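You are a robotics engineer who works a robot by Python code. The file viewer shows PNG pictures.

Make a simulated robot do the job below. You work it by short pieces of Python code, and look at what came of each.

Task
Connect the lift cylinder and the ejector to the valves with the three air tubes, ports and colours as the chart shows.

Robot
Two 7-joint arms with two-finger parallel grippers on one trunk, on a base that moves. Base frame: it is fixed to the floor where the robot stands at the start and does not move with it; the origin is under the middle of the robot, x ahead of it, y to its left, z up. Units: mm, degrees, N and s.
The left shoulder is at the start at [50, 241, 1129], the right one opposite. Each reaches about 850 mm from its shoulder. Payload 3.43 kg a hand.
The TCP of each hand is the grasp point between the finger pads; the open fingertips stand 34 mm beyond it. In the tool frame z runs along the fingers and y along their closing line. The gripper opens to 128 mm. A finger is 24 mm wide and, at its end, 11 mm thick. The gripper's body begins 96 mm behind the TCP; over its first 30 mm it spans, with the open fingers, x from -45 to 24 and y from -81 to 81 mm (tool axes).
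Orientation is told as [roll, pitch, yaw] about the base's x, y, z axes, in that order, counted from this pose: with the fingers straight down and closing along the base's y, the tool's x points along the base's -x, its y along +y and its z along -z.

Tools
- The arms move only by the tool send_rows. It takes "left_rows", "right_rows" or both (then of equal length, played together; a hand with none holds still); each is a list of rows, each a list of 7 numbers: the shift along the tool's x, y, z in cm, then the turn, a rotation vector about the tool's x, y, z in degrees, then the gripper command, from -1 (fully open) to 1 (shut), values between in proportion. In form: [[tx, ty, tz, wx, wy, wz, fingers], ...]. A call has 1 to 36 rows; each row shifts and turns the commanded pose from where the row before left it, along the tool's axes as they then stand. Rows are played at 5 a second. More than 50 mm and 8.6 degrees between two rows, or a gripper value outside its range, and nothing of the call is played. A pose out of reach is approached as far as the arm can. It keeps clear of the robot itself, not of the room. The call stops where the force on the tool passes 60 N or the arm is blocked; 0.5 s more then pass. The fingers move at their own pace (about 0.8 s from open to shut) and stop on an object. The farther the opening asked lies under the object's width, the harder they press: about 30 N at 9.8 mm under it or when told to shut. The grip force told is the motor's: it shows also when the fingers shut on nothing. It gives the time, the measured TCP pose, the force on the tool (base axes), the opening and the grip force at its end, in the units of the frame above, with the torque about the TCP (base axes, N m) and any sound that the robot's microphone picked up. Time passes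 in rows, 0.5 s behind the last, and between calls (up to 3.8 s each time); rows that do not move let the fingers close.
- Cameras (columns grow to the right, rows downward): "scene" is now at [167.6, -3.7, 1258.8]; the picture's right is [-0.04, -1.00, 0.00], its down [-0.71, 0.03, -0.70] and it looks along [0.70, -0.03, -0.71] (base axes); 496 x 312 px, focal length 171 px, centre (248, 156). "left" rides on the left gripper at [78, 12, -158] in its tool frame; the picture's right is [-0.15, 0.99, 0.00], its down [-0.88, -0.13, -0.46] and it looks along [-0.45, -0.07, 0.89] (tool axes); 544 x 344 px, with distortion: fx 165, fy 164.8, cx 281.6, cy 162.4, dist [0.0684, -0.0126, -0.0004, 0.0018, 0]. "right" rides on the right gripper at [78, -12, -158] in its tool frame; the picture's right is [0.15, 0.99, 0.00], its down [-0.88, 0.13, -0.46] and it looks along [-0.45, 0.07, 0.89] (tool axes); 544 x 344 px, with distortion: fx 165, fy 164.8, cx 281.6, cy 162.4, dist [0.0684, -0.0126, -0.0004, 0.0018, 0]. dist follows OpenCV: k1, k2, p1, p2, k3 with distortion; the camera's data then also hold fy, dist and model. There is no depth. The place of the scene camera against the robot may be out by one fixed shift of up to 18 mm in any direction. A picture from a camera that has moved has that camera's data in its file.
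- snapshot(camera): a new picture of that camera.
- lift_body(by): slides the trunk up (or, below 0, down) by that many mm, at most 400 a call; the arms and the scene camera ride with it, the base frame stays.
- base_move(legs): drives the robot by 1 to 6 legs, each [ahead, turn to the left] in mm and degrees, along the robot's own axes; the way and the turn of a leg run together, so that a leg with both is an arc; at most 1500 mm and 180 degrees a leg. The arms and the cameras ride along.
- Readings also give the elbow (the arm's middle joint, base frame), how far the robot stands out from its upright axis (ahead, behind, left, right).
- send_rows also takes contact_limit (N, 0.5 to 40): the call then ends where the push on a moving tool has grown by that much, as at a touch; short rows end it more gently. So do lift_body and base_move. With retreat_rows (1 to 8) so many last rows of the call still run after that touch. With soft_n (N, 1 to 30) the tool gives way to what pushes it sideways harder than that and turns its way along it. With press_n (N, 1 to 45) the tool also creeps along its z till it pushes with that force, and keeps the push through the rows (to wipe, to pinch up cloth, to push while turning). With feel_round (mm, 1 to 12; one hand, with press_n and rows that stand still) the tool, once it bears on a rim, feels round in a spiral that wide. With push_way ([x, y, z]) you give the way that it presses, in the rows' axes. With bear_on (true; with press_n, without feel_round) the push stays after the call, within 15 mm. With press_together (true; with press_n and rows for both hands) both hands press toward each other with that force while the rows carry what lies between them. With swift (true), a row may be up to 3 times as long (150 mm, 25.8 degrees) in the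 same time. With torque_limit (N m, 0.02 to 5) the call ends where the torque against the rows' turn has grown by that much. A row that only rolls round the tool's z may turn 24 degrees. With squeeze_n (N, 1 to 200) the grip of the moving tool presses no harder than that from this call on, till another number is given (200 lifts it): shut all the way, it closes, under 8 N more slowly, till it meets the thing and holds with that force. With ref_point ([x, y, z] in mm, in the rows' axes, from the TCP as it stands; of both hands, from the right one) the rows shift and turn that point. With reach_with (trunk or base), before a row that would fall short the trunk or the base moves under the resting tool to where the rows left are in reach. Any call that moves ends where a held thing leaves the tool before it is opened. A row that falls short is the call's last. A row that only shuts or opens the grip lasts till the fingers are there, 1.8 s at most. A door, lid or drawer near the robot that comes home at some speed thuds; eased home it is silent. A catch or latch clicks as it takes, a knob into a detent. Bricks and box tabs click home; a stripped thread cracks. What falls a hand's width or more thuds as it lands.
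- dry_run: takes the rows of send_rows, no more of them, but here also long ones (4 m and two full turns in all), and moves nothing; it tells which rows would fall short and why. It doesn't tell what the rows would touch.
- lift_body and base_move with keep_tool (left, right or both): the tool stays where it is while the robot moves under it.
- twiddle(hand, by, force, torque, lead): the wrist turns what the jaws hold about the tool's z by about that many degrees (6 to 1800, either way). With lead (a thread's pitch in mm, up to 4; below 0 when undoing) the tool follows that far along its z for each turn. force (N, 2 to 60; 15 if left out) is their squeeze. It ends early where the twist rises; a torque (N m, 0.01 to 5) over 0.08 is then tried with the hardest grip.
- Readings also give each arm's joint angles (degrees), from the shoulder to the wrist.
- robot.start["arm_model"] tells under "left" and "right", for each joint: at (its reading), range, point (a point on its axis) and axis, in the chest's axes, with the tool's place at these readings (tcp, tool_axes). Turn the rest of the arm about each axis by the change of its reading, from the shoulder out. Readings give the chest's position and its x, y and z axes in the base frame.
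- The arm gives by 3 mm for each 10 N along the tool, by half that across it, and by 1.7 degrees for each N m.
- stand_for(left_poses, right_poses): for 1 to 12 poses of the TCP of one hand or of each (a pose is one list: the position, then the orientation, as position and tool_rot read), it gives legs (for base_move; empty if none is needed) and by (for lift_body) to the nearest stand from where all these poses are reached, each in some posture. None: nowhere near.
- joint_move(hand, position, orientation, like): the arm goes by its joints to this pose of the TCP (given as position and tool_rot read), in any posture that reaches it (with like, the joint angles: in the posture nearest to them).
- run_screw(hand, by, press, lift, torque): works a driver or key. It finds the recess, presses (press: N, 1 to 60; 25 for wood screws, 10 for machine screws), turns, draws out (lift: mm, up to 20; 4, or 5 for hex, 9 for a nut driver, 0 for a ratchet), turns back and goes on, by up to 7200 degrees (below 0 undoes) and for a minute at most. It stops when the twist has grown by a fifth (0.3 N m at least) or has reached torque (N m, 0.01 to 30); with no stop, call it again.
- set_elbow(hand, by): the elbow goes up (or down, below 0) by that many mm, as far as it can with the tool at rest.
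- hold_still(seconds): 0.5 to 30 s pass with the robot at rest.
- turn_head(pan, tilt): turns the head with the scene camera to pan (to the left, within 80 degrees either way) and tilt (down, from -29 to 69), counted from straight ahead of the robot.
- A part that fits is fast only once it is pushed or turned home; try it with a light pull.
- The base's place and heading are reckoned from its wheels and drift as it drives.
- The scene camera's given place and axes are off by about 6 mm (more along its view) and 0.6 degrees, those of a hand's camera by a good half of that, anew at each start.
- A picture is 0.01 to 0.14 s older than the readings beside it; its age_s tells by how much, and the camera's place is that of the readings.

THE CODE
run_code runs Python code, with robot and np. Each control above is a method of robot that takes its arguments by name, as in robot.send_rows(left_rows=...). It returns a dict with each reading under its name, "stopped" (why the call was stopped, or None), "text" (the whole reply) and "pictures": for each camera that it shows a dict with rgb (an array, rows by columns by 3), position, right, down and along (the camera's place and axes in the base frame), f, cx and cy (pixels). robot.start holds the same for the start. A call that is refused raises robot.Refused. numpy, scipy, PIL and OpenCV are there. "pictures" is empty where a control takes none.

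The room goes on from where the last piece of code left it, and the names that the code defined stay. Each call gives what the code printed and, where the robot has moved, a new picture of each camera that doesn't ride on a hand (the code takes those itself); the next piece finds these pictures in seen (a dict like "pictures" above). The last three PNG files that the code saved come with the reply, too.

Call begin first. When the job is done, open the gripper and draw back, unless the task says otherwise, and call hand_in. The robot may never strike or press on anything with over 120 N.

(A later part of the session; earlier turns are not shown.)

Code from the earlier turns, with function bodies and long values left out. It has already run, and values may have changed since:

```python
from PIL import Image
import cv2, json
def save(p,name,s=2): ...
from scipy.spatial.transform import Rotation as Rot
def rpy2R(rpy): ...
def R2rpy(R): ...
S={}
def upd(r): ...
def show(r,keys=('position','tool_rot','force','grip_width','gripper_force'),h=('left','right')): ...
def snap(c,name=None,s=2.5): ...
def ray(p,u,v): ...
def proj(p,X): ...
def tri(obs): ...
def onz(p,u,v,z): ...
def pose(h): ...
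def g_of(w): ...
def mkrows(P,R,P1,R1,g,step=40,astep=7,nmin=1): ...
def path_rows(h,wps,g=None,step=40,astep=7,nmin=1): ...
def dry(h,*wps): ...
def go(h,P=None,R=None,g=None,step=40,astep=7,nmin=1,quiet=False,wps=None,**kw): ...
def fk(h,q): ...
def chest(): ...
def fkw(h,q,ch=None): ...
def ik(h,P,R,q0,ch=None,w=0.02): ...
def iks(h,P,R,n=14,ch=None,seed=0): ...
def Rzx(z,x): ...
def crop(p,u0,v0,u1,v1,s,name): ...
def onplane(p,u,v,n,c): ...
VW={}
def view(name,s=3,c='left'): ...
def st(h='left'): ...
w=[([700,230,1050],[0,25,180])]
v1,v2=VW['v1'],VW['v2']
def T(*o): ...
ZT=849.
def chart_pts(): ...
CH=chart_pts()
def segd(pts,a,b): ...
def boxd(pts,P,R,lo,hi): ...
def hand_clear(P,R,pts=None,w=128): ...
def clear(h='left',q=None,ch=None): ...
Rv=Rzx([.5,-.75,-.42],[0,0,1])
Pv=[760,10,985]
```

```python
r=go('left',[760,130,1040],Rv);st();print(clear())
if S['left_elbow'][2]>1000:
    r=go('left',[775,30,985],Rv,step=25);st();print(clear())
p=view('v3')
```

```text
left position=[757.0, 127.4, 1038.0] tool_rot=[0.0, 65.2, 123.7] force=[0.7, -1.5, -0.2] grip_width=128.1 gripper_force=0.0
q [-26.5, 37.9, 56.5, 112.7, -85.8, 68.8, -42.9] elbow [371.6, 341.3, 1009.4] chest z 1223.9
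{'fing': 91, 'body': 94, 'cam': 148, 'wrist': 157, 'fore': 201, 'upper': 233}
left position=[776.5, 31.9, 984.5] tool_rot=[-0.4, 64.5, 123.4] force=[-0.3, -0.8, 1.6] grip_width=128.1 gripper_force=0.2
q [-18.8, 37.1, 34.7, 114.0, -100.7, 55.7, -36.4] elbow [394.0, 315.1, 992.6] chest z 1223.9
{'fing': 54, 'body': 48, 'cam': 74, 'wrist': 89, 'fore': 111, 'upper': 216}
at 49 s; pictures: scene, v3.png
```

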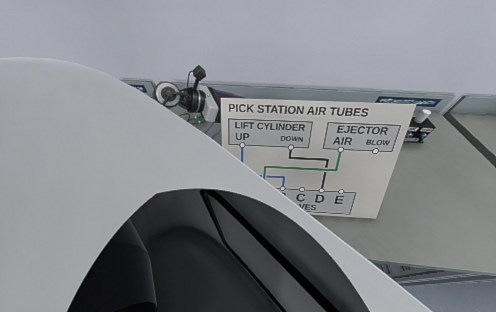

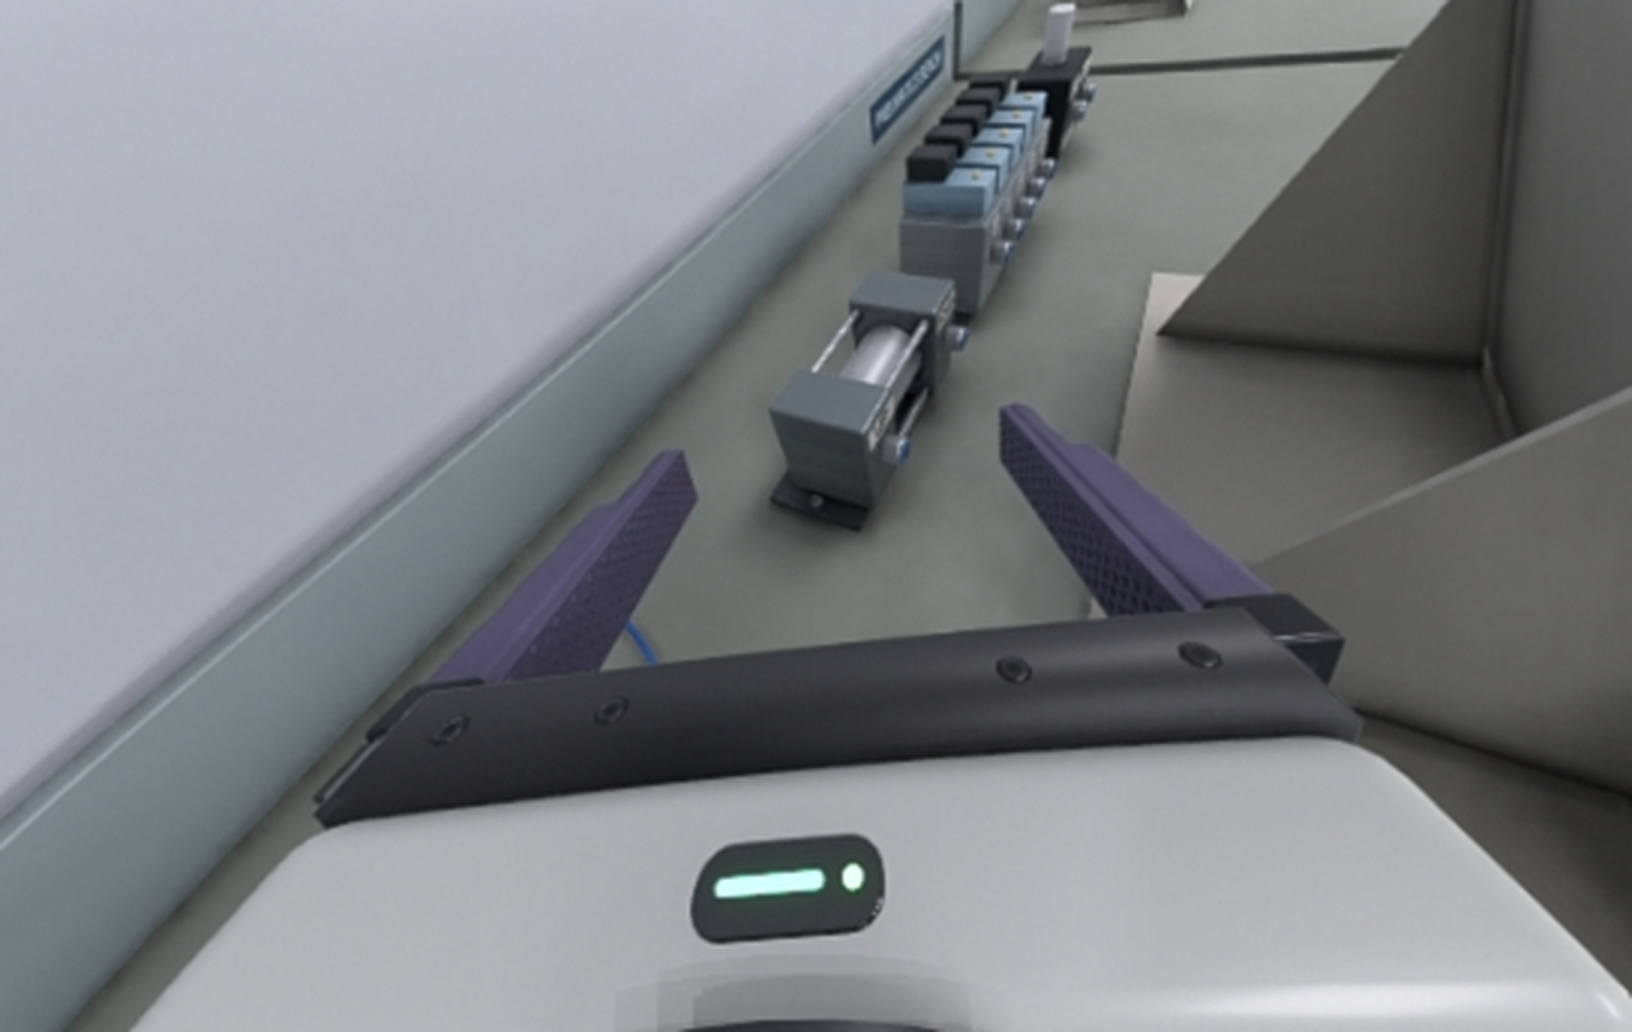

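```python
def rect(p,O,a,b,wa,wb,s):
    # image with centre O, right a, up b ; half sizes wa, wb (mm); s px/mm
    A,B=np.meshgrid(np.arange(-wa,wa,1/s),np.arange(wb,-wb,-1/s))
    X=np.array(O,float)+A[...,None]*np.array(a)+B[...,None]*np.array(b)
    uv=proj(p,X.reshape(-1,3)).reshape(*A.shape,2).astype(np.float32)
    return cv2.remap(np.ascontiguousarray(p['rgb']),uv[...,0],uv[...,1],cv2.INTER_CUBIC)
th=np.radians(4.5);U=np.array([np.cos(th),np.sin(th),0]);V=np.array([-np.sin(th),np.cos(th),0]);Z=np.array([0,0,1.])
print('UP',T(('v1',1024,369),('v2',1336,249),('v3',905,451)))
print('DN',T(('v1',1150,339),('v2',1563,192),('v3',964,338)))
for a,b in [((1290,305),(1009,251)),((1337,294),(1022,229)),((1386,283),(1033,208)),((1435,271),(1044,187)),((1486,259),(1054,168))]: print(T(('v1',*a),('v3',*b)))
im=rect(VW['v3'],[809,-115,900],-V,Z,100,50,7);Image.fromarray(im).save('c1.png')
crop(VW['v3'],270,0,390,175,7,'c2.png')
```

```text
UP (array([795.4, -57.7, 898.5]), [2.8, 2.1, 4.8])
DN (array([ 804.9, -169.3,  897.5]), [2.5, 2.4, 4.9])
(array([ 816.1, -285.3,  894.4]), [3.5, 3.5])
(array([ 818.9, -323.4,  892.5]), [3.2, 3.2])
(array([ 821.9, -361.3,  891.5]), [3.6, 3.6])
(array([ 824.5, -396.5,  892.9]), [3.3, 3.3])
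(array([ 827.5, -433.7,  892.9]), [3.3, 3.3])
at 49 s; pictures: c1.png, c2.png
```

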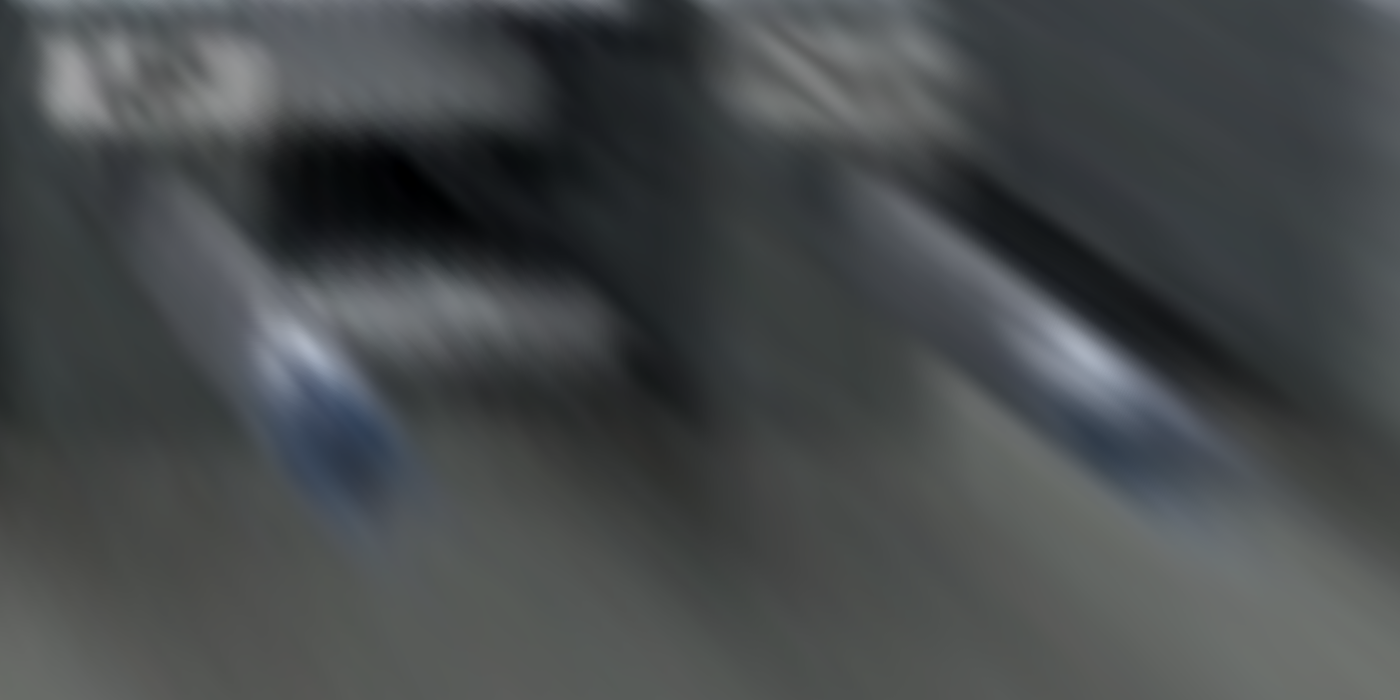

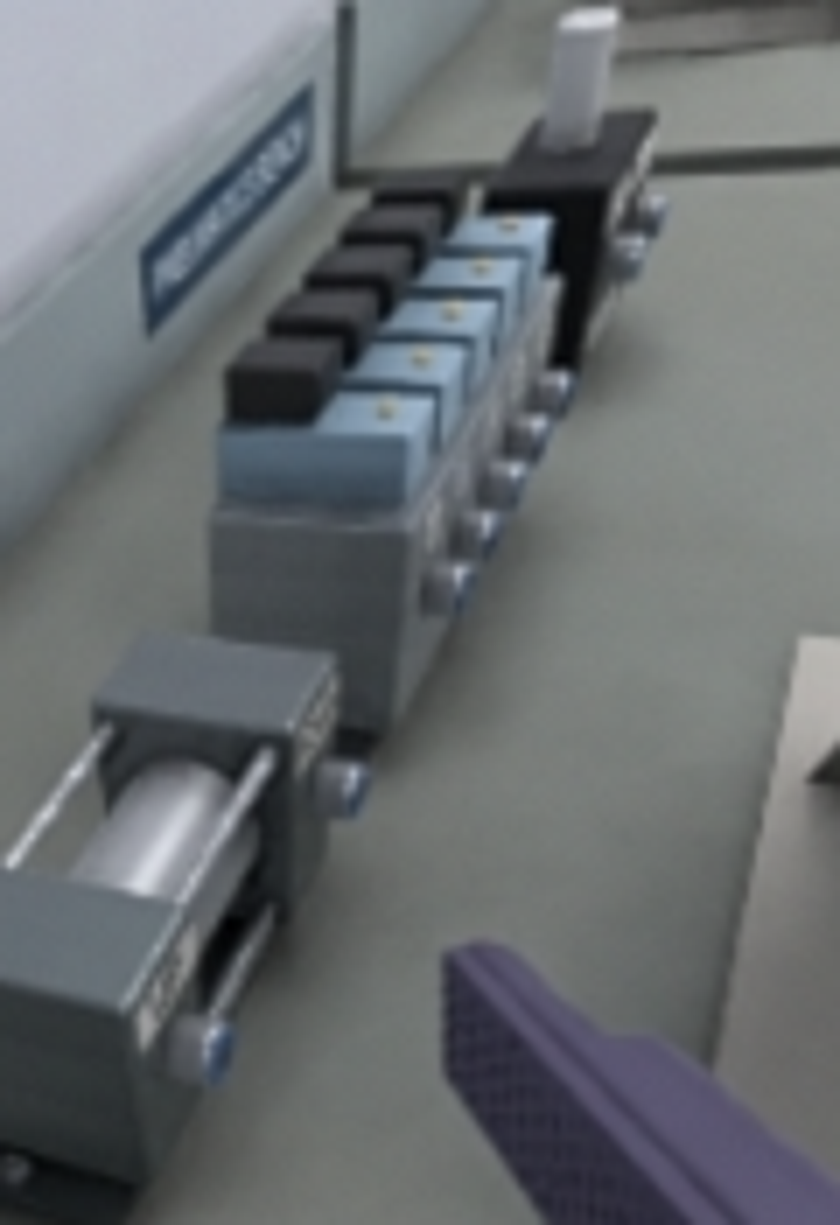

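```python
p=VW['v3'];CP=p['R'].T@(p['position']-p['P']);CR=p['R'].T@np.stack([p['right'],p['down'],p['along']],1);print(CP,CR.round(3).tolist())
def camat(P,R):
    q={k:VW['v3'][k] for k in('f','fy','cx','cy','dist')};q['position']=np.array(P)+R@CP;q['right'],q['down'],q['along']=(R@CR).T;return q
mask=np.zeros((344,544),np.uint8)
cv2.fillPoly(mask,[np.array([(100,1032),(300,790),(400,680),(600,490),(665,440),(700,445),(710,500),(630,655),(1080,610),(990,460),(995,395),(1040,395),(1100,435),(1310,590),(1370,700),(1632,980),(1632,1032)])//3],1)
def box_pts(c,hu,hv,z0,z1):
    return np.array([np.array([c[0],c[1],0])+U*a+V*b+Z*z for a in np.linspace(-hu,hu,7) for b in np.linspace(-hv,hv,int(hv/5)) for z in np.linspace(z0,z1,6)])
DEV=np.r_[box_pts((836,-112),42,95,850,930),box_pts((858,-358),42,105,850,975),box_pts((872,-570),38,55,850,1000)]
def okpose(P,R,m=22):
    if min(hand_clear(P,R).values())<m or min(hand_clear(P,R,DEV).values())<m: return False
    c=np.array([[x,y,z] for x in(-13,13) for y in(-82,82) for z in(34,-96)]+[[x,y,z] for x in(-46,35) for y in(-85,85) for z in(-165,-96)]+[[110,y,z] for y in(-15,40) for z in(-215,-140)])@R.T+P
    return c[:,2].min()>ZT+35 and (P-R[:,2]*240)[2]>ZT+100 and ((c-np.array([393,0,0]))@U).max()<570
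def vscore(P,R,tg):
    q=camat(P,R);d=np.array(tg)-q['position']
    if (d@q['along']).min()<20: return 0
    uv=proj(q,tg)
    if uv.min()<12 or uv[:,0].max()>532 or uv[:,1].max()>332: return 0
    if mask[uv[:,1].astype(int),uv[:,0].astype(int)].any(): return 0
    n=np.linalg.norm(d,axis=1);return float(((d@U)/n**2).min()*165)
def search(tg,Pc,Rc,n=30000,sp=70,sr=30,seed=0):
    rng=np.random.default_rng(seed);out=[]
    for i in range(n):
        P=np.array(Pc)+rng.normal(0,sp,3);R=Rot.from_rotvec(np.radians(rng.normal(0,sr,3))).as_matrix()@Rc
        s=vscore(P,R,tg)
        if s>0: out.append((s,P,R))
    out.sort(key=lambda x:-x[0]);res=[]
    for s,P,R in out:
        if okpose(P,R):
            res.append((s,P,R))
            if len(res)>=12:break
    return res
tg=np.array([[806,-40,915],[806,-78,915],[816,-190,915],[795,-58,890]])
print(vscore(p['P'],p['R'],tg))
res=search(tg,[790,-40,1000],Rv)
for s,P,R in res:
    q,e=ik('left',P,R,np.array(S['left_joint angles']));print(round(s,2),P,R[:,2].round(2),R[:,0].round(2),camat(P,R)['position'],round(e),q,fkw('left',q)[2][3],min(clear('left',q).values()))
```

```text
[  77.2   11.9 -158.6] [[-0.146, -0.881, -0.449], [0.989, -0.128, -0.07], [0.004, -0.455, 0.891]]
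0.09558784651320194
0.25 [ 657.8  105.  1026.5] [ 0.9 -0.4  0.2] [-0.4 -0.8  0.4] [ 481.2  100.3 1020.9] 0 [ -56.7   11.8   25.8  133.9 -145.6  -17.9  -71.1] [ 174.5  316.4 1043.1] 42
0.22 [756.1 -57.  989.3] [ 0.2 -0.9 -0.2] [-0.9 -0.3  0.3] [ 646.3   73.6 1035.4] 0 [  -2.7   29.3   26.1  101.5  -85.5   67.  -135.1] [427.2 245.7 957.3] 28
0.21 [ 809.5  -16.5 1051.7] [ 0.5 -0.8  0.2] [-0.9 -0.5  0.1] [ 662.6   72.9 1011. ] 0 [ -20.    61.4    2.3   98.8 -152.3  -31.3  -52.8] [ 462.   359.4 1078.1] 50
0.21 [ 813.3   18.3 1036.4] [ 0.7 -0.7  0.3] [-0.7 -0.5  0.5] [ 650.8   83.8 1013.7] 0 [ -23.    50.1    6.6   99.5 -144.9  -31.6  -43.6] [ 420.8  347.7 1034.6] 50
0.2 [ 701.7   35.7 1024.4] [ 0.5 -0.8 -0.2] [-0.7 -0.6  0.5] [ 558.5  123.3 1079.9] 0 [ -26.9   18.9   45.6  126.1  -87.8   56.1 -112.3] [300.  279.3 960.1] 25
0.19 [769.8 -20.6 992.7] [ 0.4 -0.9 -0.2] [-0.7 -0.4  0.6] [ 645.4   87.2 1057.1] 0 [  -9.5   26.6   31.7  106.2  -87.    58.4 -112.9] [393.1 255.7 952.3] 25
0.19 [ 743.4  103.  1014.2] [ 0.9 -0.5 -0.1] [-0.3 -0.6  0.8] [ 579.6  128.8 1075.2] 0 [ -42.5   22.    36.4  128.2 -111.2   11.4  -68.1] [ 257.6  325.4 1004.4] 43
0.19 [ 739.6   65.9 1020.3] [ 0.5 -0.5 -0.7] [-0.7 -0.7 -0.1] [ 593.9  100.  1114.3] 0 [ -34.6   53.8   45.8  130.  -113.2   64.7  -91.1] [ 409.6  379.3 1074.8] 24
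0.19 [ 589.2  180.9 1015.2] [ 0.8 -0.5 -0.2] [-0.5 -0.9  0.1] [ 415.   194.5 1041.9] 0 [ -38.2  -18.    76.3  139.7  -79.4   64.7 -148.7] [137.8 159.9 984.4] 101
0.19 [ 709.2  110.4 1006.1] [ 0.8 -0.5 -0.2] [-0.2 -0.6  0.8] [ 558.9  132.6 1096.3] 0 [ -41.5   14.    45.5  136.2 -116.2   34.3  -63.6] [229.6 298.1 991.9] 45
0.19 [ 752.    54.5 1027.5] [ 0.7 -0.6 -0.3] [-0.4 -0.7  0.5] [ 603.4   96.4 1113.6] 0 [ -32.7   34.8   41.4  129.6 -114.    43.2  -70.5] [ 340.4  341.3 1007.9] 23
0.18 [700.9 159.  928. ] [ 1.  -0.2 -0.2] [ 0.1 -0.2  1. ] [ 554.5  168.7 1026.5] 0 [ -40.    -3.6   38.6  126.5 -113.5   15.4  -55.9] [174.1 220.3 976.1] 62
at 49 s; pictures: none, as the robot has not moved
```

```python
def refine(tg,P,R,it=5,m=25):
    best=(vscore(P,R,tg) if okpose(P,R,m) else 0,P,R);rng=np.random.default_rng(1)
    for i in range(1500):
        s0,P0,R0_=best;sc=rng.choice([3,8,15])
        P=P0+rng.normal(0,sc,3);R=Rot.from_rotvec(np.radians(rng.normal(0,sc/3,3))).as_matrix()@R0_
        s=vscore(P,R,tg)
        if s>s0 and okpose(P,R,m): best=(s,P,R)
    return best
def checkpath(wps,h='left',pts=None):
    P,R=pose(h);q=np.array(S[h+'_joint angles']);worst={}
    for P1,R1 in wps:
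        P1=np.array(P1,float);R1=rpy2R(R1) if np.ndim(R1)==1 else R1
        rv=Rot.from_matrix(R.T@R1).as_rotvec();n=int(max(2,np.linalg.norm(P1-P)/25,np.degrees(np.linalg.norm(rv))/8))
        for a in np.linspace(0,1,n+1)[1:]:
            Pi=P+(P1-P)*a;Ri=R@Rot.from_rotvec(rv*a).as_matrix()
            q,e=ik(h,Pi,Ri,q);d=clear(h,q);d.update({'dev_'+k:v for k,v in hand_clear(Pi,Ri,DEV).items()});d['elbowz']=round(fkw(h,q)[2][3][2]);d['ikok']=-round(e)
            for kk,v in d.items(): worst[kk]=min(worst.get(kk,1e9),v)
        P,R=P1,R1
    print(worst,q)
s,Pq,Rq=refine(tg,res[1][1],res[1][2]);print(s,Pq,Rq[:,2].round(2),Rq[:,0].round(2),camat(Pq,Rq)['position'])
r=upd(robot.set_elbow(hand='left',by=60));st();show(r,h='left')
checkpath([([790,60,1050],Rq),(Pq,Rq)]);dry('left',([790,60,1050],Rq),(Pq,Rq))
```

```text
0.2700466882505821 [753.7 -61.9 969.7] [ 0.3 -0.9 -0.1] [-0.9 -0.4  0.3] [625.9  57.  997.6]
q [-30.8, 50.2, 32.3, 113.9, -92.2, 39.7, -34.0] elbow [402.8, 368.6, 1052.5] chest z 1224.4
left position=[776.1, 32.2, 984.5] tool_rot=[-0.3, 64.6, 123.6] force=[-0.3, -0.8, 0.2] grip_width=128.1 gripper_force=0.1
{'fing': 34, 'body': 43, 'cam': 25, 'wrist': 78, 'fore': 89, 'upper': 180, 'dev_fing': 16, 'dev_body': 74, 'dev_cam': 145, 'dev_wrist': 103, 'elbowz': 949, 'ikok': 0} [  -9.8   25.8   23.   102.7  -79.3   51.6 -142.4]
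every row is in reach
at 50 s; pictures: scene
```

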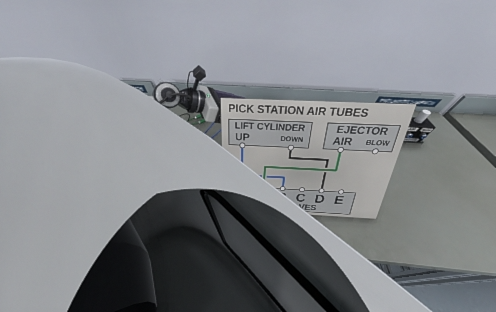

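```python
r=go('left',[790,60,1050],Rq);st();print(clear())
if S['left_elbow'][2]<1020: upd(robot.set_elbow(hand='left',by=50));st()
r=go('left',[762,-20,1000],Rq,step=25);st();print(clear())
if S['left_elbow'][2]<1000: upd(robot.set_elbow(hand='left',by=50));st()
r=go('left',Pq+[4,10,8],Rq,step=10,contact_limit=5);st();print(clear())
upd(robot.hold_still(seconds=1))
p=view('v4')
Image.fromarray(rect(p,[812,-115,900],-V,Z,100,50,7)).save('c1.png')
```

```text
left position=[790.7, 58.2, 1051.5] tool_rot=[-84.0, 17.3, 22.4] force=[-0.1, -0.2, -0.1] grip_width=128.1 gripper_force=0.0
q [-12.7, 39.0, 40.6, 96.6, -65.9, 65.0, -139.0] elbow [418.5, 307.0, 994.5] chest z 1224.3
{'fing': 121, 'body': 142, 'cam': 104, 'wrist': 152, 'fore': 189, 'upper': 206}
q [-23.9, 49.1, 36.6, 96.8, -50.4, 53.6, -146.7] elbow [418.6, 353.8, 1040.9] chest z 1222.3
left position=[760.8, -20.6, 1001.3] tool_rot=[-84.1, 17.4, 22.7] force=[-0.1, 0.0, 0.3] grip_width=128.1 gripper_force=0.0
q [-20.8, 43.8, 22.5, 104.1, -57.1, 41.1, -148.2] elbow [407.2, 331.3, 1014.6] chest z 1223.4
{'fing': 59, 'body': 86, 'cam': 33, 'wrist': 94, 'fore': 124, 'upper': 221}
left position=[757.2, -50.2, 977.6] tool_rot=[-83.8, 17.5, 22.6] force=[-0.3, 0.2, 0.0] grip_width=128.1 gripper_force=0.1
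q [-16.9, 41.5, 15.7, 102.9, -60.0, 37.9, -149.7] elbow [413.5, 316.4, 1000.2] chest z 1223.4
{'fing': 43, 'body': 55, 'cam': 28, 'wrist': 88, 'fore': 104, 'upper': 212}
at 58 s; pictures: scene, v4.png, c1.png
```

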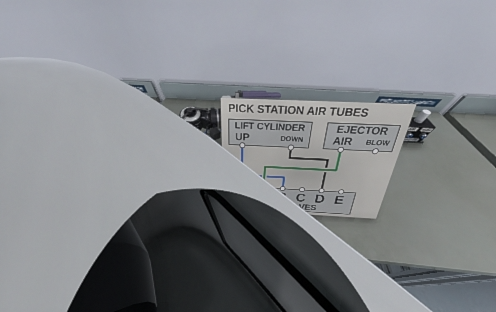

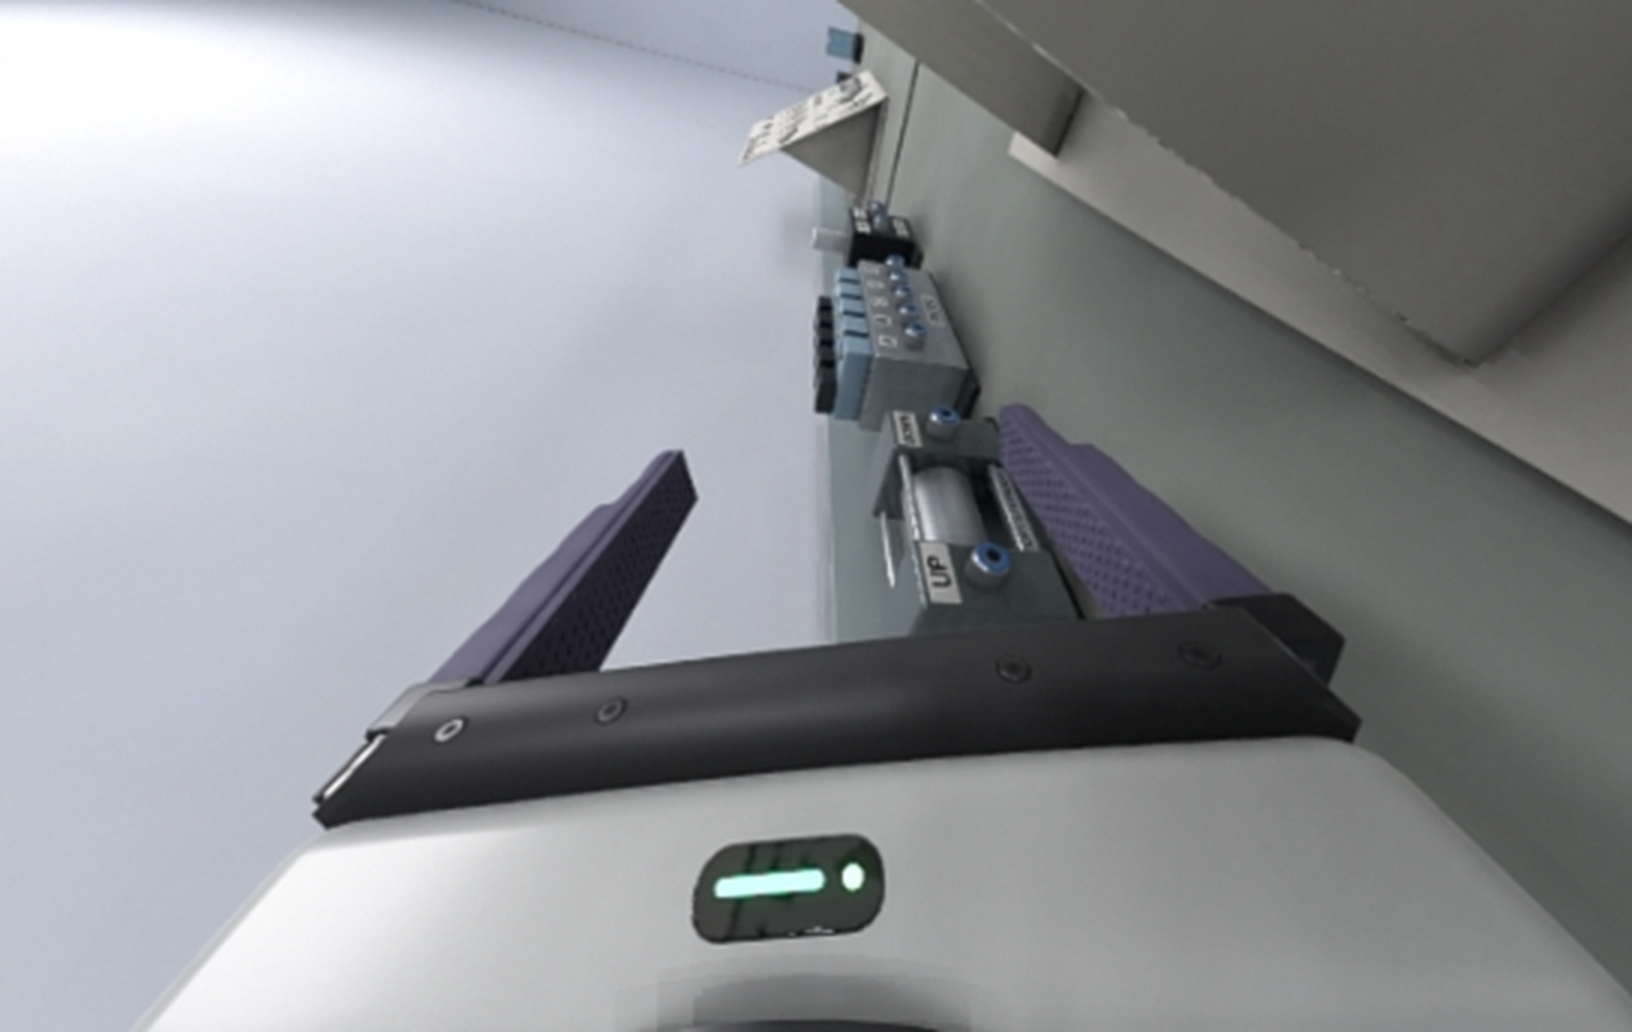

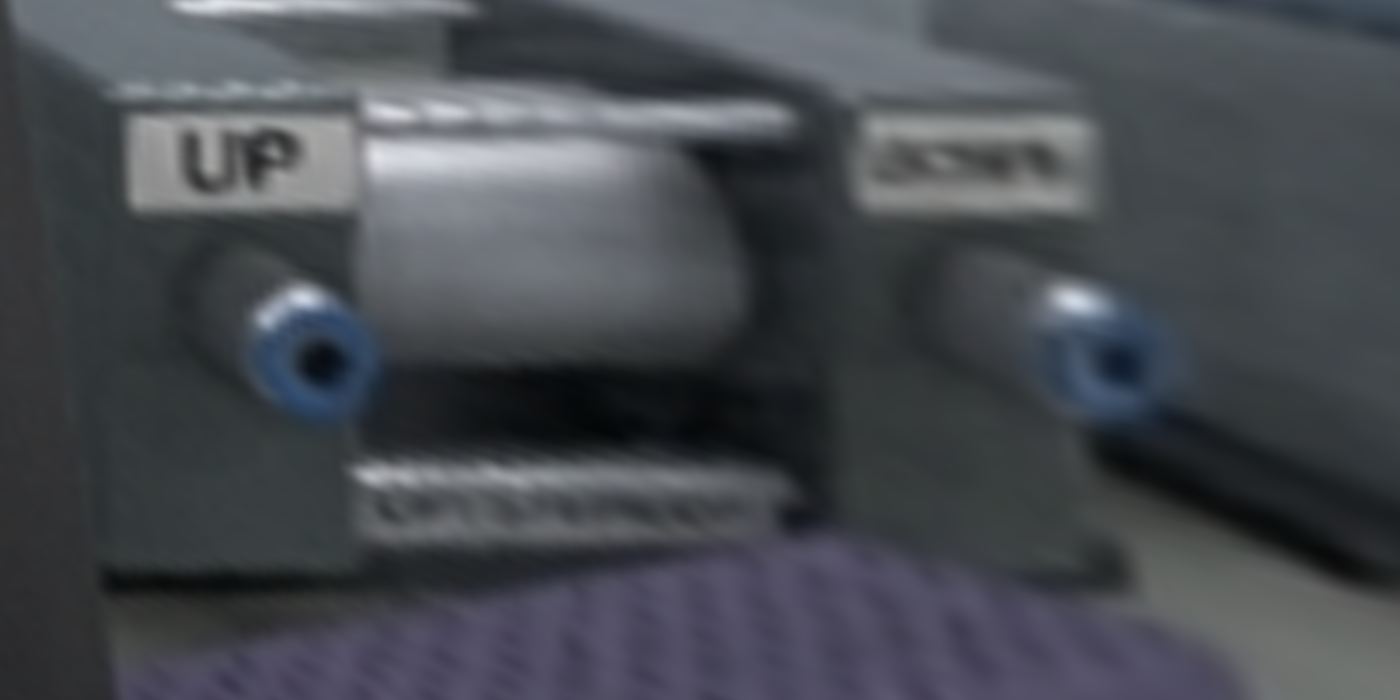

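```python
def avgview(name,n=5,c='left'):
    ims=[]
    for i in range(n): p=view(name,0,c);ims.append(p['rgb'].astype(float))
    p['rgb']=np.clip(np.mean(ims,0)+.5,0,255).astype(np.uint8);return p
p=avgview('v4')
Image.fromarray(rect(p,[832,-360,900],-V,Z,110,50,6)).save('c1.png')
crop(p,270,60,330,145,12,'c2.png')
```

```text
at 58 s; pictures: c1.png, c2.png
```

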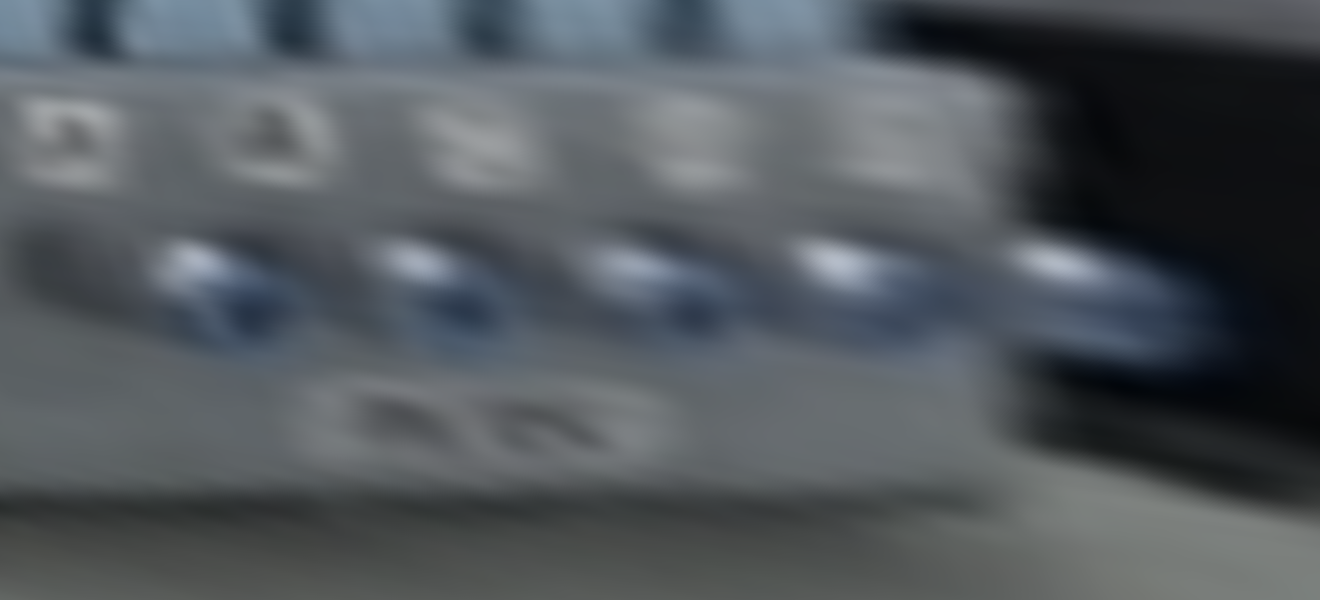

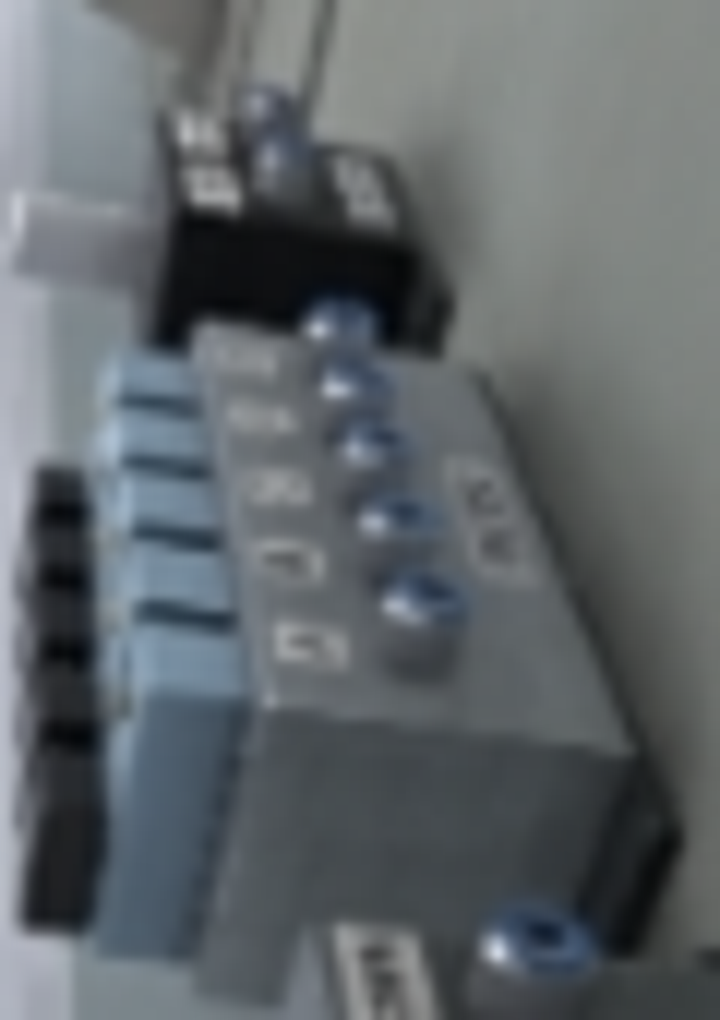

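```python
def settle(t=0.6): return upd(robot.hold_still(seconds=t))
r=go('left',[765,-15,1003],Rq,step=15);settle();avgview('v5',3)
r=go('left',[790,60,1050],Rq,step=25);settle();avgview('v6',3);st()
r=go('left',[760,130,1040],Rv);settle();avgview('v7',3);st()
r=go('left',[760,170,1020],[0,35,165]);settle();avgview('v8',3);st();print(clear())
upd(robot.set_elbow(hand='left',by=120));st()
save(VW['v8'],'v8.png',3);save(VW['v6'],'v6.png',3)
```

```text
left position=[767.3, -16.0, 1002.8] tool_rot=[-83.8, 17.5, 22.5] force=[-0.5, -0.2, 0.1] grip_width=128.1 gripper_force=0.0
left position=[788.4, 59.0, 1049.8] tool_rot=[-83.8, 17.5, 22.6] force=[0.4, 0.1, 0.4] grip_width=128.1 gripper_force=0.0
q [-24.3, 49.0, 36.6, 97.2, -50.2, 53.2, -146.9] elbow [412.7, 356.9, 1040.2] chest z 1223.2
left position=[759.1, 130.3, 1039.9] tool_rot=[-0.3, 65.5, 123.6] force=[-0.1, -0.4, 0.0] grip_width=128.1 gripper_force=0.1
q [-51.8, 49.4, 59.3, 112.5, -68.0, 47.5, -49.4] elbow [355.8, 403.0, 1101.0] chest z 1224.3
left position=[760.4, 172.6, 1022.2] tool_rot=[-0.6, 35.0, 165.1] force=[0.1, 0.1, 0.8] grip_width=128.1 gripper_force=0.0
q [-46.3, 61.0, 59.0, 126.8, -119.4, 78.4, 30.6] elbow [417.1, 398.1, 1126.0] chest z 1223.9
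{'fing': 83, 'body': 66, 'cam': 121, 'wrist': 102, 'fore': 124, 'upper': 244}
q [-65.2, 65.0, 70.7, 126.8, -116.2, 69.8, 35.3] elbow [417.6, 415.2, 1171.1] chest z 1224.2
at 69 s; pictures: scene, v8.png, v6.png
```

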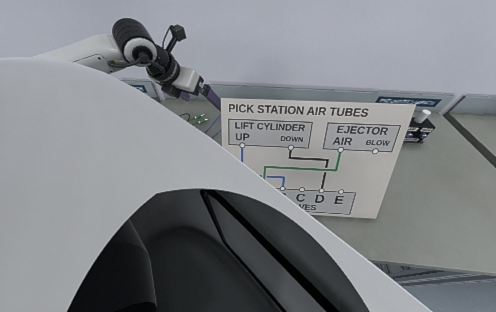

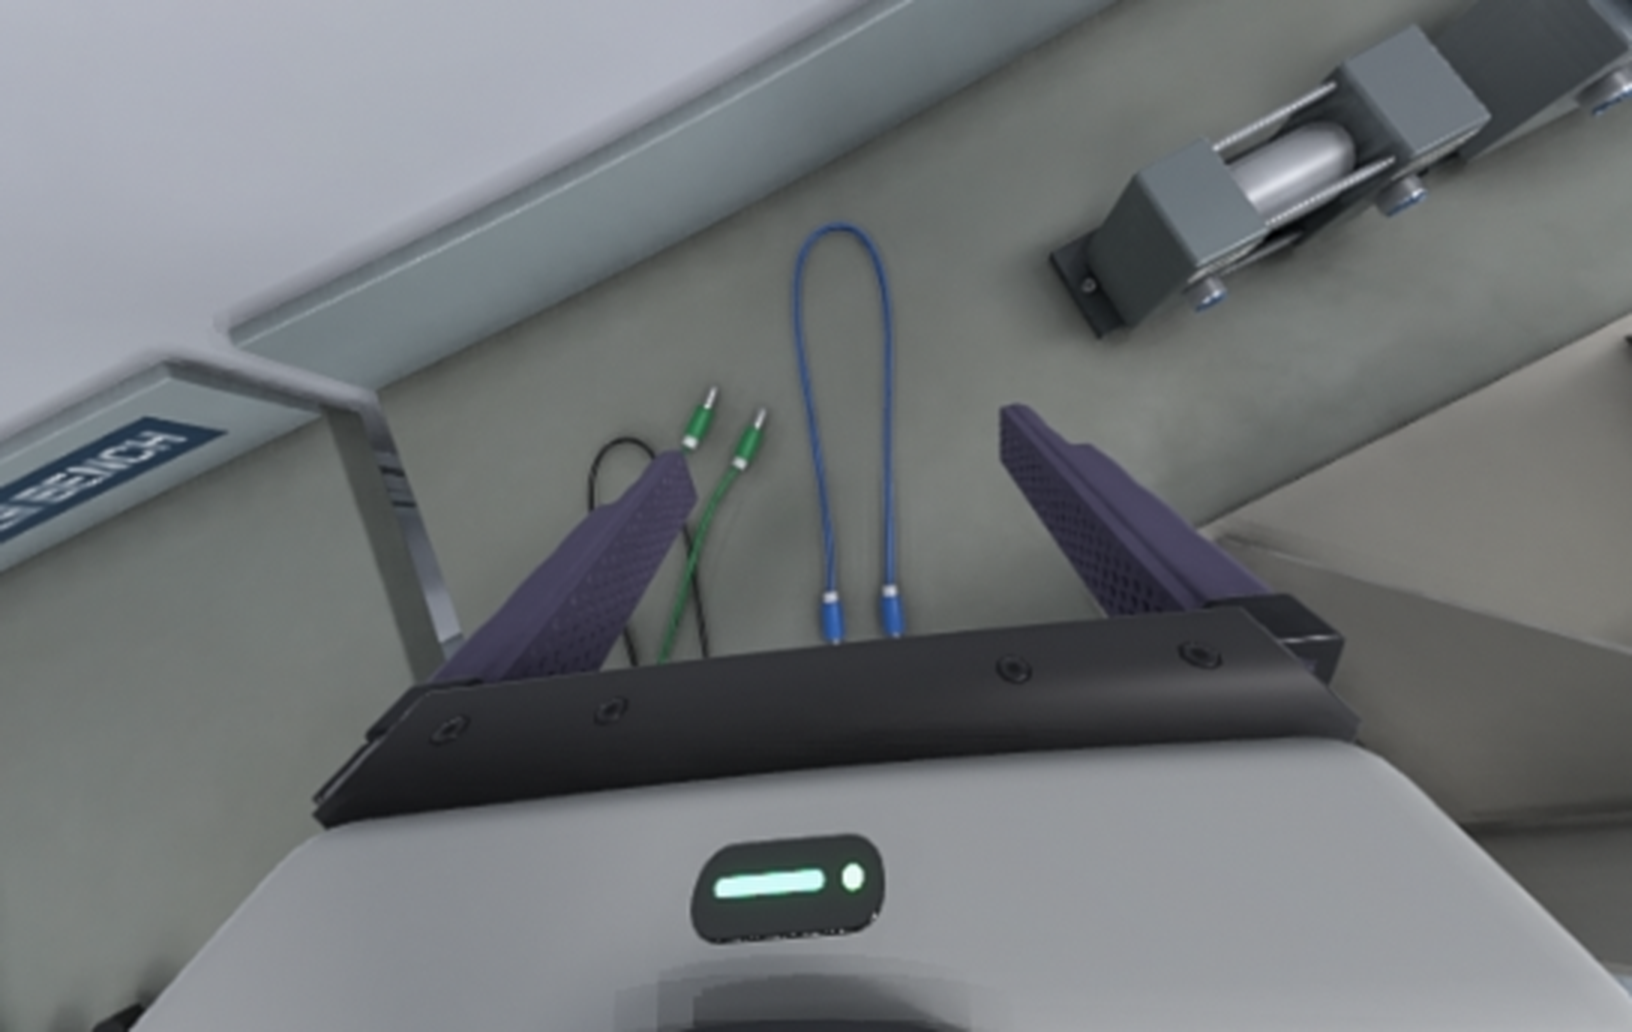

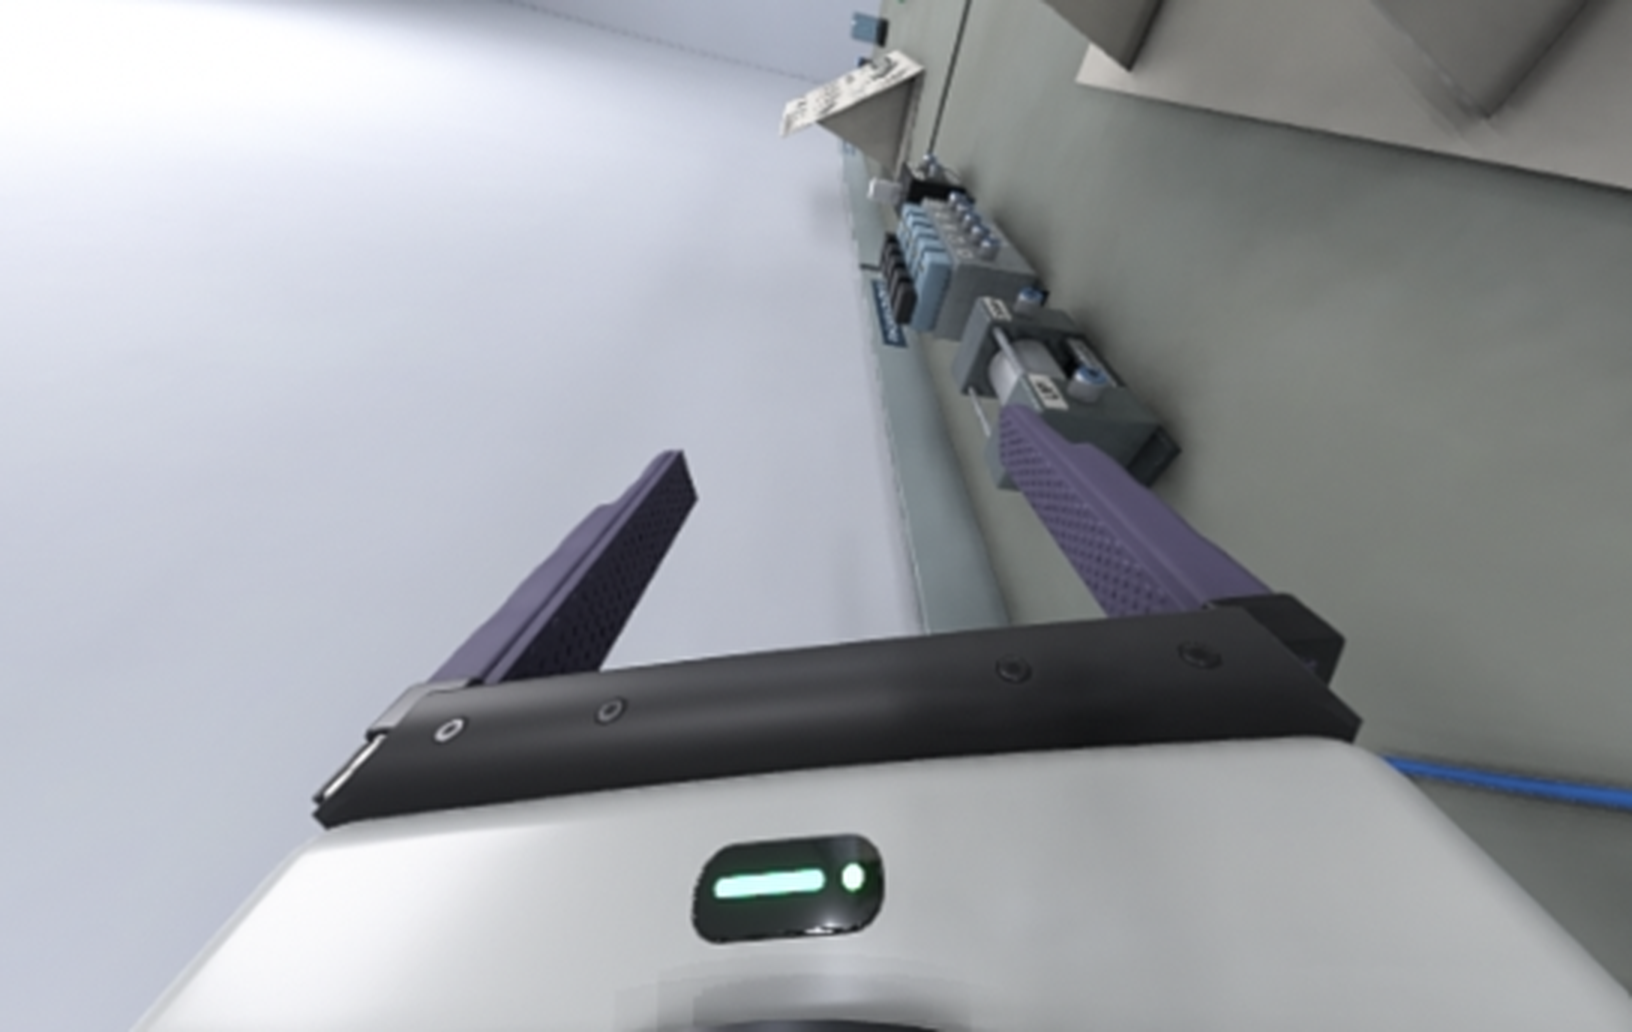

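```python
def Rh(head,lean=0): # tool down, tool x along heading (deg); lean>0: fingers point forward
    return rpy2R([0,lean,head+180])
for nm,P,R in [('UP',[755,-61,926],Rh(4.5)),('DN',[763,-171,926],Rh(4.5)),('bluepick',[693,177,884],Rh(164)),('blackpick',[560,340,884],Rh(168)),('green',[835,233,884],Rh(-46))]:
    print(nm)
    sol=iks('left',P,R,n=30)
    sol=[s for s in sol if fkw('left',s[1])[2][3][2]>1230]
    for m,q in sol[:6]: print('  ',round(m),q,fkw('left',q)[2][3],clear('left',q))
```

```text
UP
   4 [-62.1 137.7  33.6  88.5 -64.3  56.5  67.6] [ 623.4  158.2 1320.3] {'fing': 73, 'body': 57, 'cam': 140, 'wrist': 65, 'fore': 62, 'upper': 146}
   3 [-62.8 136.9  35.2  88.5 -65.6  57.4  68.1] [ 624.2  161.4 1316.5] {'fing': 73, 'body': 57, 'cam': 140, 'wrist': 65, 'fore': 62, 'upper': 145}
   3 [ 116.8   43.6 -144.    88.5  -66.3   57.9   68.3] [ 624.6  163.  1314.5] {'fing': 73, 'body': 57, 'cam': 140, 'wrist': 65, 'fore': 62, 'upper': 144}
   3 [ 116.8   43.6 -144.    88.5  -66.3   57.9   68.3] [ 624.6  162.9 1314.5] {'fing': 73, 'body': 57, 'cam': 140, 'wrist': 65, 'fore': 62, 'upper': 144}
   3 [111.9 -20.  134.9  88.5  64.   56.3 -12.5] [ 506.5 -118.  1321.4] {'fing': 73, 'body': 57, 'cam': 140, 'wrist': 65, 'fore': 39, 'upper': 174}
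   3 [ 111.9  -20.   134.9   88.5 -116.   -56.2  167.5] [ 506.5 -118.  1321.4] {'fing': 73, 'body': 57, 'cam': 140, 'wrist': 65, 'fore': 39, 'upper': 174}
DN
   38 [  93.6   33.9 -108.8   69.5  -81.    75.4   73.5] [ 640.1   93.7 1234.6] {'fing': 69, 'body': 54, 'cam': 142, 'wrist': 61, 'fore': 43, 'upper': 53}
   3 [ 110.2   23.1 -144.    69.4  -51.    58.3   65.2] [ 621.5   49.9 1308.8] {'fing': 69, 'body': 54, 'cam': 142, 'wrist': 62, 'fore': 57, 'upper': 113}
   3 [ 110.2   23.1 -144.    69.5  -51.    58.3   65.3] [ 621.5   50.  1308.9] {'fing': 69, 'body': 54, 'cam': 142, 'wrist': 61, 'fore': 57, 'upper': 113}
   3 [ 110.   -20.   144.    69.  -130.2  -58.2 -168.1] [ 507.6 -121.6 1310. ] {'fing': 70, 'body': 55, 'cam': 144, 'wrist': 63, 'fore': 35, 'upper': 164}
   3 [110.  -20.  144.   69.   49.8  58.2  11.9] [ 507.6 -121.6 1310.1] {'fing': 70, 'body': 55, 'cam': 144, 'wrist': 63, 'fore': 35, 'upper': 164}
   3 [110.  -20.  144.   69.   49.8  58.2  11.9] [ 507.6 -121.6 1310.1] {'fing': 70, 'body': 55, 'cam': 144, 'wrist': 63, 'fore': 35, 'upper': 164}
bluepick
   34 [ 32.7  97.3 -57.6 110.3  87.2 -64.7  34.7] [ 506.1  374.1 1248.9] {'fing': 114, 'body': 74, 'cam': 128, 'wrist': 92, 'fore': 89, 'upper': 237}
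   27 [  16.3   99.2  -43.5  110.3  -90.8   61.7 -145.2] [ 511.1  368.9 1262.5] {'fing': 113, 'body': 73, 'cam': 128, 'wrist': 91, 'fore': 88, 'upper': 237}
   27 [  25.6   97.9  -51.4  110.3  -92.    63.6 -145.2] [ 508.   372.2 1254.2] {'fing': 114, 'body': 74, 'cam': 128, 'wrist': 92, 'fore': 89, 'upper': 237}
   27 [  31.5   97.4  -56.6  110.3  -92.7   64.6 -145.3] [ 506.4  373.8 1249.7] {'fing': 114, 'body': 74, 'cam': 128, 'wrist': 92, 'fore': 89, 'upper': 237}
   20 [109.4   2.5 127.  110.3  81.6  48.8  96. ] [ 589.5  -26.7 1315.3] {'fing': 114, 'body': 74, 'cam': 128, 'wrist': 92, 'fore': 35, 'upper': 129}
   18 [ 96.7  -5.2 115.8 110.3 -87.6 -64.1 -85. ] [ 577.7  -67.4 1251.6] {'fing': 114, 'body': 74, 'cam': 128, 'wrist': 92, 'fore': 4, 'upper': 75}
blackpick
   23 [119.6  33.3 114.8 121.   86.6  42.6  56. ] [ 617.8  143.5 1340.1] {'fing': 215, 'body': 201, 'cam': 290, 'wrist': 243, 'fore': 160, 'upper': 156}
   23 [119.2  33.1 114.8 121.   86.9  43.1  56. ] [ 618.6  142.  1338.6] {'fing': 215, 'body': 201, 'cam': 290, 'wrist': 243, 'fore': 158, 'upper': 154}
   23 [118.3  32.8 114.8 121.   87.4  43.8  55.9] [ 619.8  139.4 1335.9] {'fing': 215, 'body': 201, 'cam': 290, 'wrist': 243, 'fore': 155, 'upper': 151}
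   23 [ 106.2   28.   114.   121.   -86.4  -55.6 -123.9] [ 633.8  103.5 1290.4] {'fing': 215, 'body': 201, 'cam': 290, 'wrist': 243, 'fore': 111, 'upper': 104}
   22 [ 147.7   43.   111.8  121.  -118.3  -18.6 -110.8] [ 558.7  233.6 1401.2] {'fing': 215, 'body': 201, 'cam': 290, 'wrist': 243, 'fore': 223, 'upper': 224}
   20 [150.1  43.7 111.3 121.   57.6  17.   72.4] [ 552.8  241.  1403.8] {'fing': 215, 'body': 201, 'cam': 290, 'wrist': 243, 'fore': 226, 'upper': 228}
green
   25 [ 98.1  19.9 121.5  68.2  68.   62.  -91.4] [ 633.2   55.1 1254.3] {'fing': 227, 'body': 207, 'cam': 243, 'wrist': 226, 'fore': 65, 'upper': 63}
   19 [103.2  23.3 128.4  68.2  57.8  56.7 -88.2] [ 633.5   73.3 1275.9] {'fing': 227, 'body': 207, 'cam': 243, 'wrist': 226, 'fore': 85, 'upper': 85}
   19 [ 103.3   78.1 -128.4   68.3  -77.3   67.6  -24.2] [ 568.6  318.5 1230.1] {'fing': 227, 'body': 207, 'cam': 243, 'wrist': 226, 'fore': 188, 'upper': 198}
   17 [104.6  24.3 130.2  68.2  54.8  55.3 -87.1] [ 633.4   78.9 1281.2] {'fing': 227, 'body': 207, 'cam': 243, 'wrist': 226, 'fore': 91, 'upper': 91}
   15 [105.7  25.1 131.8  68.2  52.2  54.2 -86.1] [ 633.2   83.8 1285.5] {'fing': 227, 'body': 207, 'cam': 243, 'wrist': 226, 'fore': 95, 'upper': 95}
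   9 [-57.3 109.4  19.1  68.2 -62.2  58.9 -27.8] [ 580.9  297.9 1267.1] {'fing': 227, 'body': 207, 'cam': 243, 'wrist': 226, 'fore': 185, 'upper': 195}
at 69 s; pictures: none, as the robot has not moved
```

```python
r=go('left',[720,280,1000],Rh(0,15));st();print(clear())
q0=np.array(S['left_joint angles'])
Pt,Rt=np.array([740,280,970.]),Rh(0)
q1,e=ik('left',Pt,Rt,np.array([70,90,-95,100,-92,70,0.]),w=0.1);print(q1,e,fkw('left',q1)[2][3])
for a in np.linspace(0,1,9):
    q=q0+(q1-q0)*a;P,R,pts=fkw('left',q);print(P,R2rpy(R),pts[3],min(clear('left',q).values()))
```

```text
left position=[719.8, 279.2, 996.7] tool_rot=[0.5, 14.7, -180.0] force=[0.2, 0.3, 0.5] grip_width=128.1 gripper_force=0.1
q [-47.2, 58.5, 67.1, 113.8, -110.7, 98.5, 27.4] elbow [407.9, 403.0, 1116.2] chest z 1223.8
{'fing': 163, 'body': 146, 'cam': 210, 'wrist': 187, 'fore': 200, 'upper': 246}
[ 76.7 103.4 -83.1  95.4 -87.5  83.7  27.1] 0.12986184209752383 [ 465.3  398.3 1238.2]
[719.1 279.7 997.1] [   0.5   14.7 -179.9] [ 404.7  401.5 1118.7] 146
[738.1 200.5 981.1] [  5.   12.5 171.5] [ 451.6  382.6 1113.1] 94
[748.3 143.4 979.1] [  6.   11.1 163.9] [ 491.1  365.6 1124.7] 57
[755.3 114.2 983.1] [  4.4   9.7 158.6] [ 518.9  354.1 1148.7] 42
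[762.7 113.5 989. ] [  1.5   7.9 156.6] [ 532.8  350.2 1179. ] 47
[769.5 138.  994.7] [ -1.4   6.1 158.3] [ 532.3  354.6 1208.9] 61
[771.2 181.  997.2] [ -3.2   4.5 163.4] [ 518.6  365.9 1232.1] 87
[762.3 232.7 991. ] [ -2.8   2.7 171.1] [ 494.8  381.8 1243. ] 122
[740. 280. 970.] [  0.   0. 180.] [ 465.3  398.3 1238.2] 160
at 70 s; pictures: scene
```

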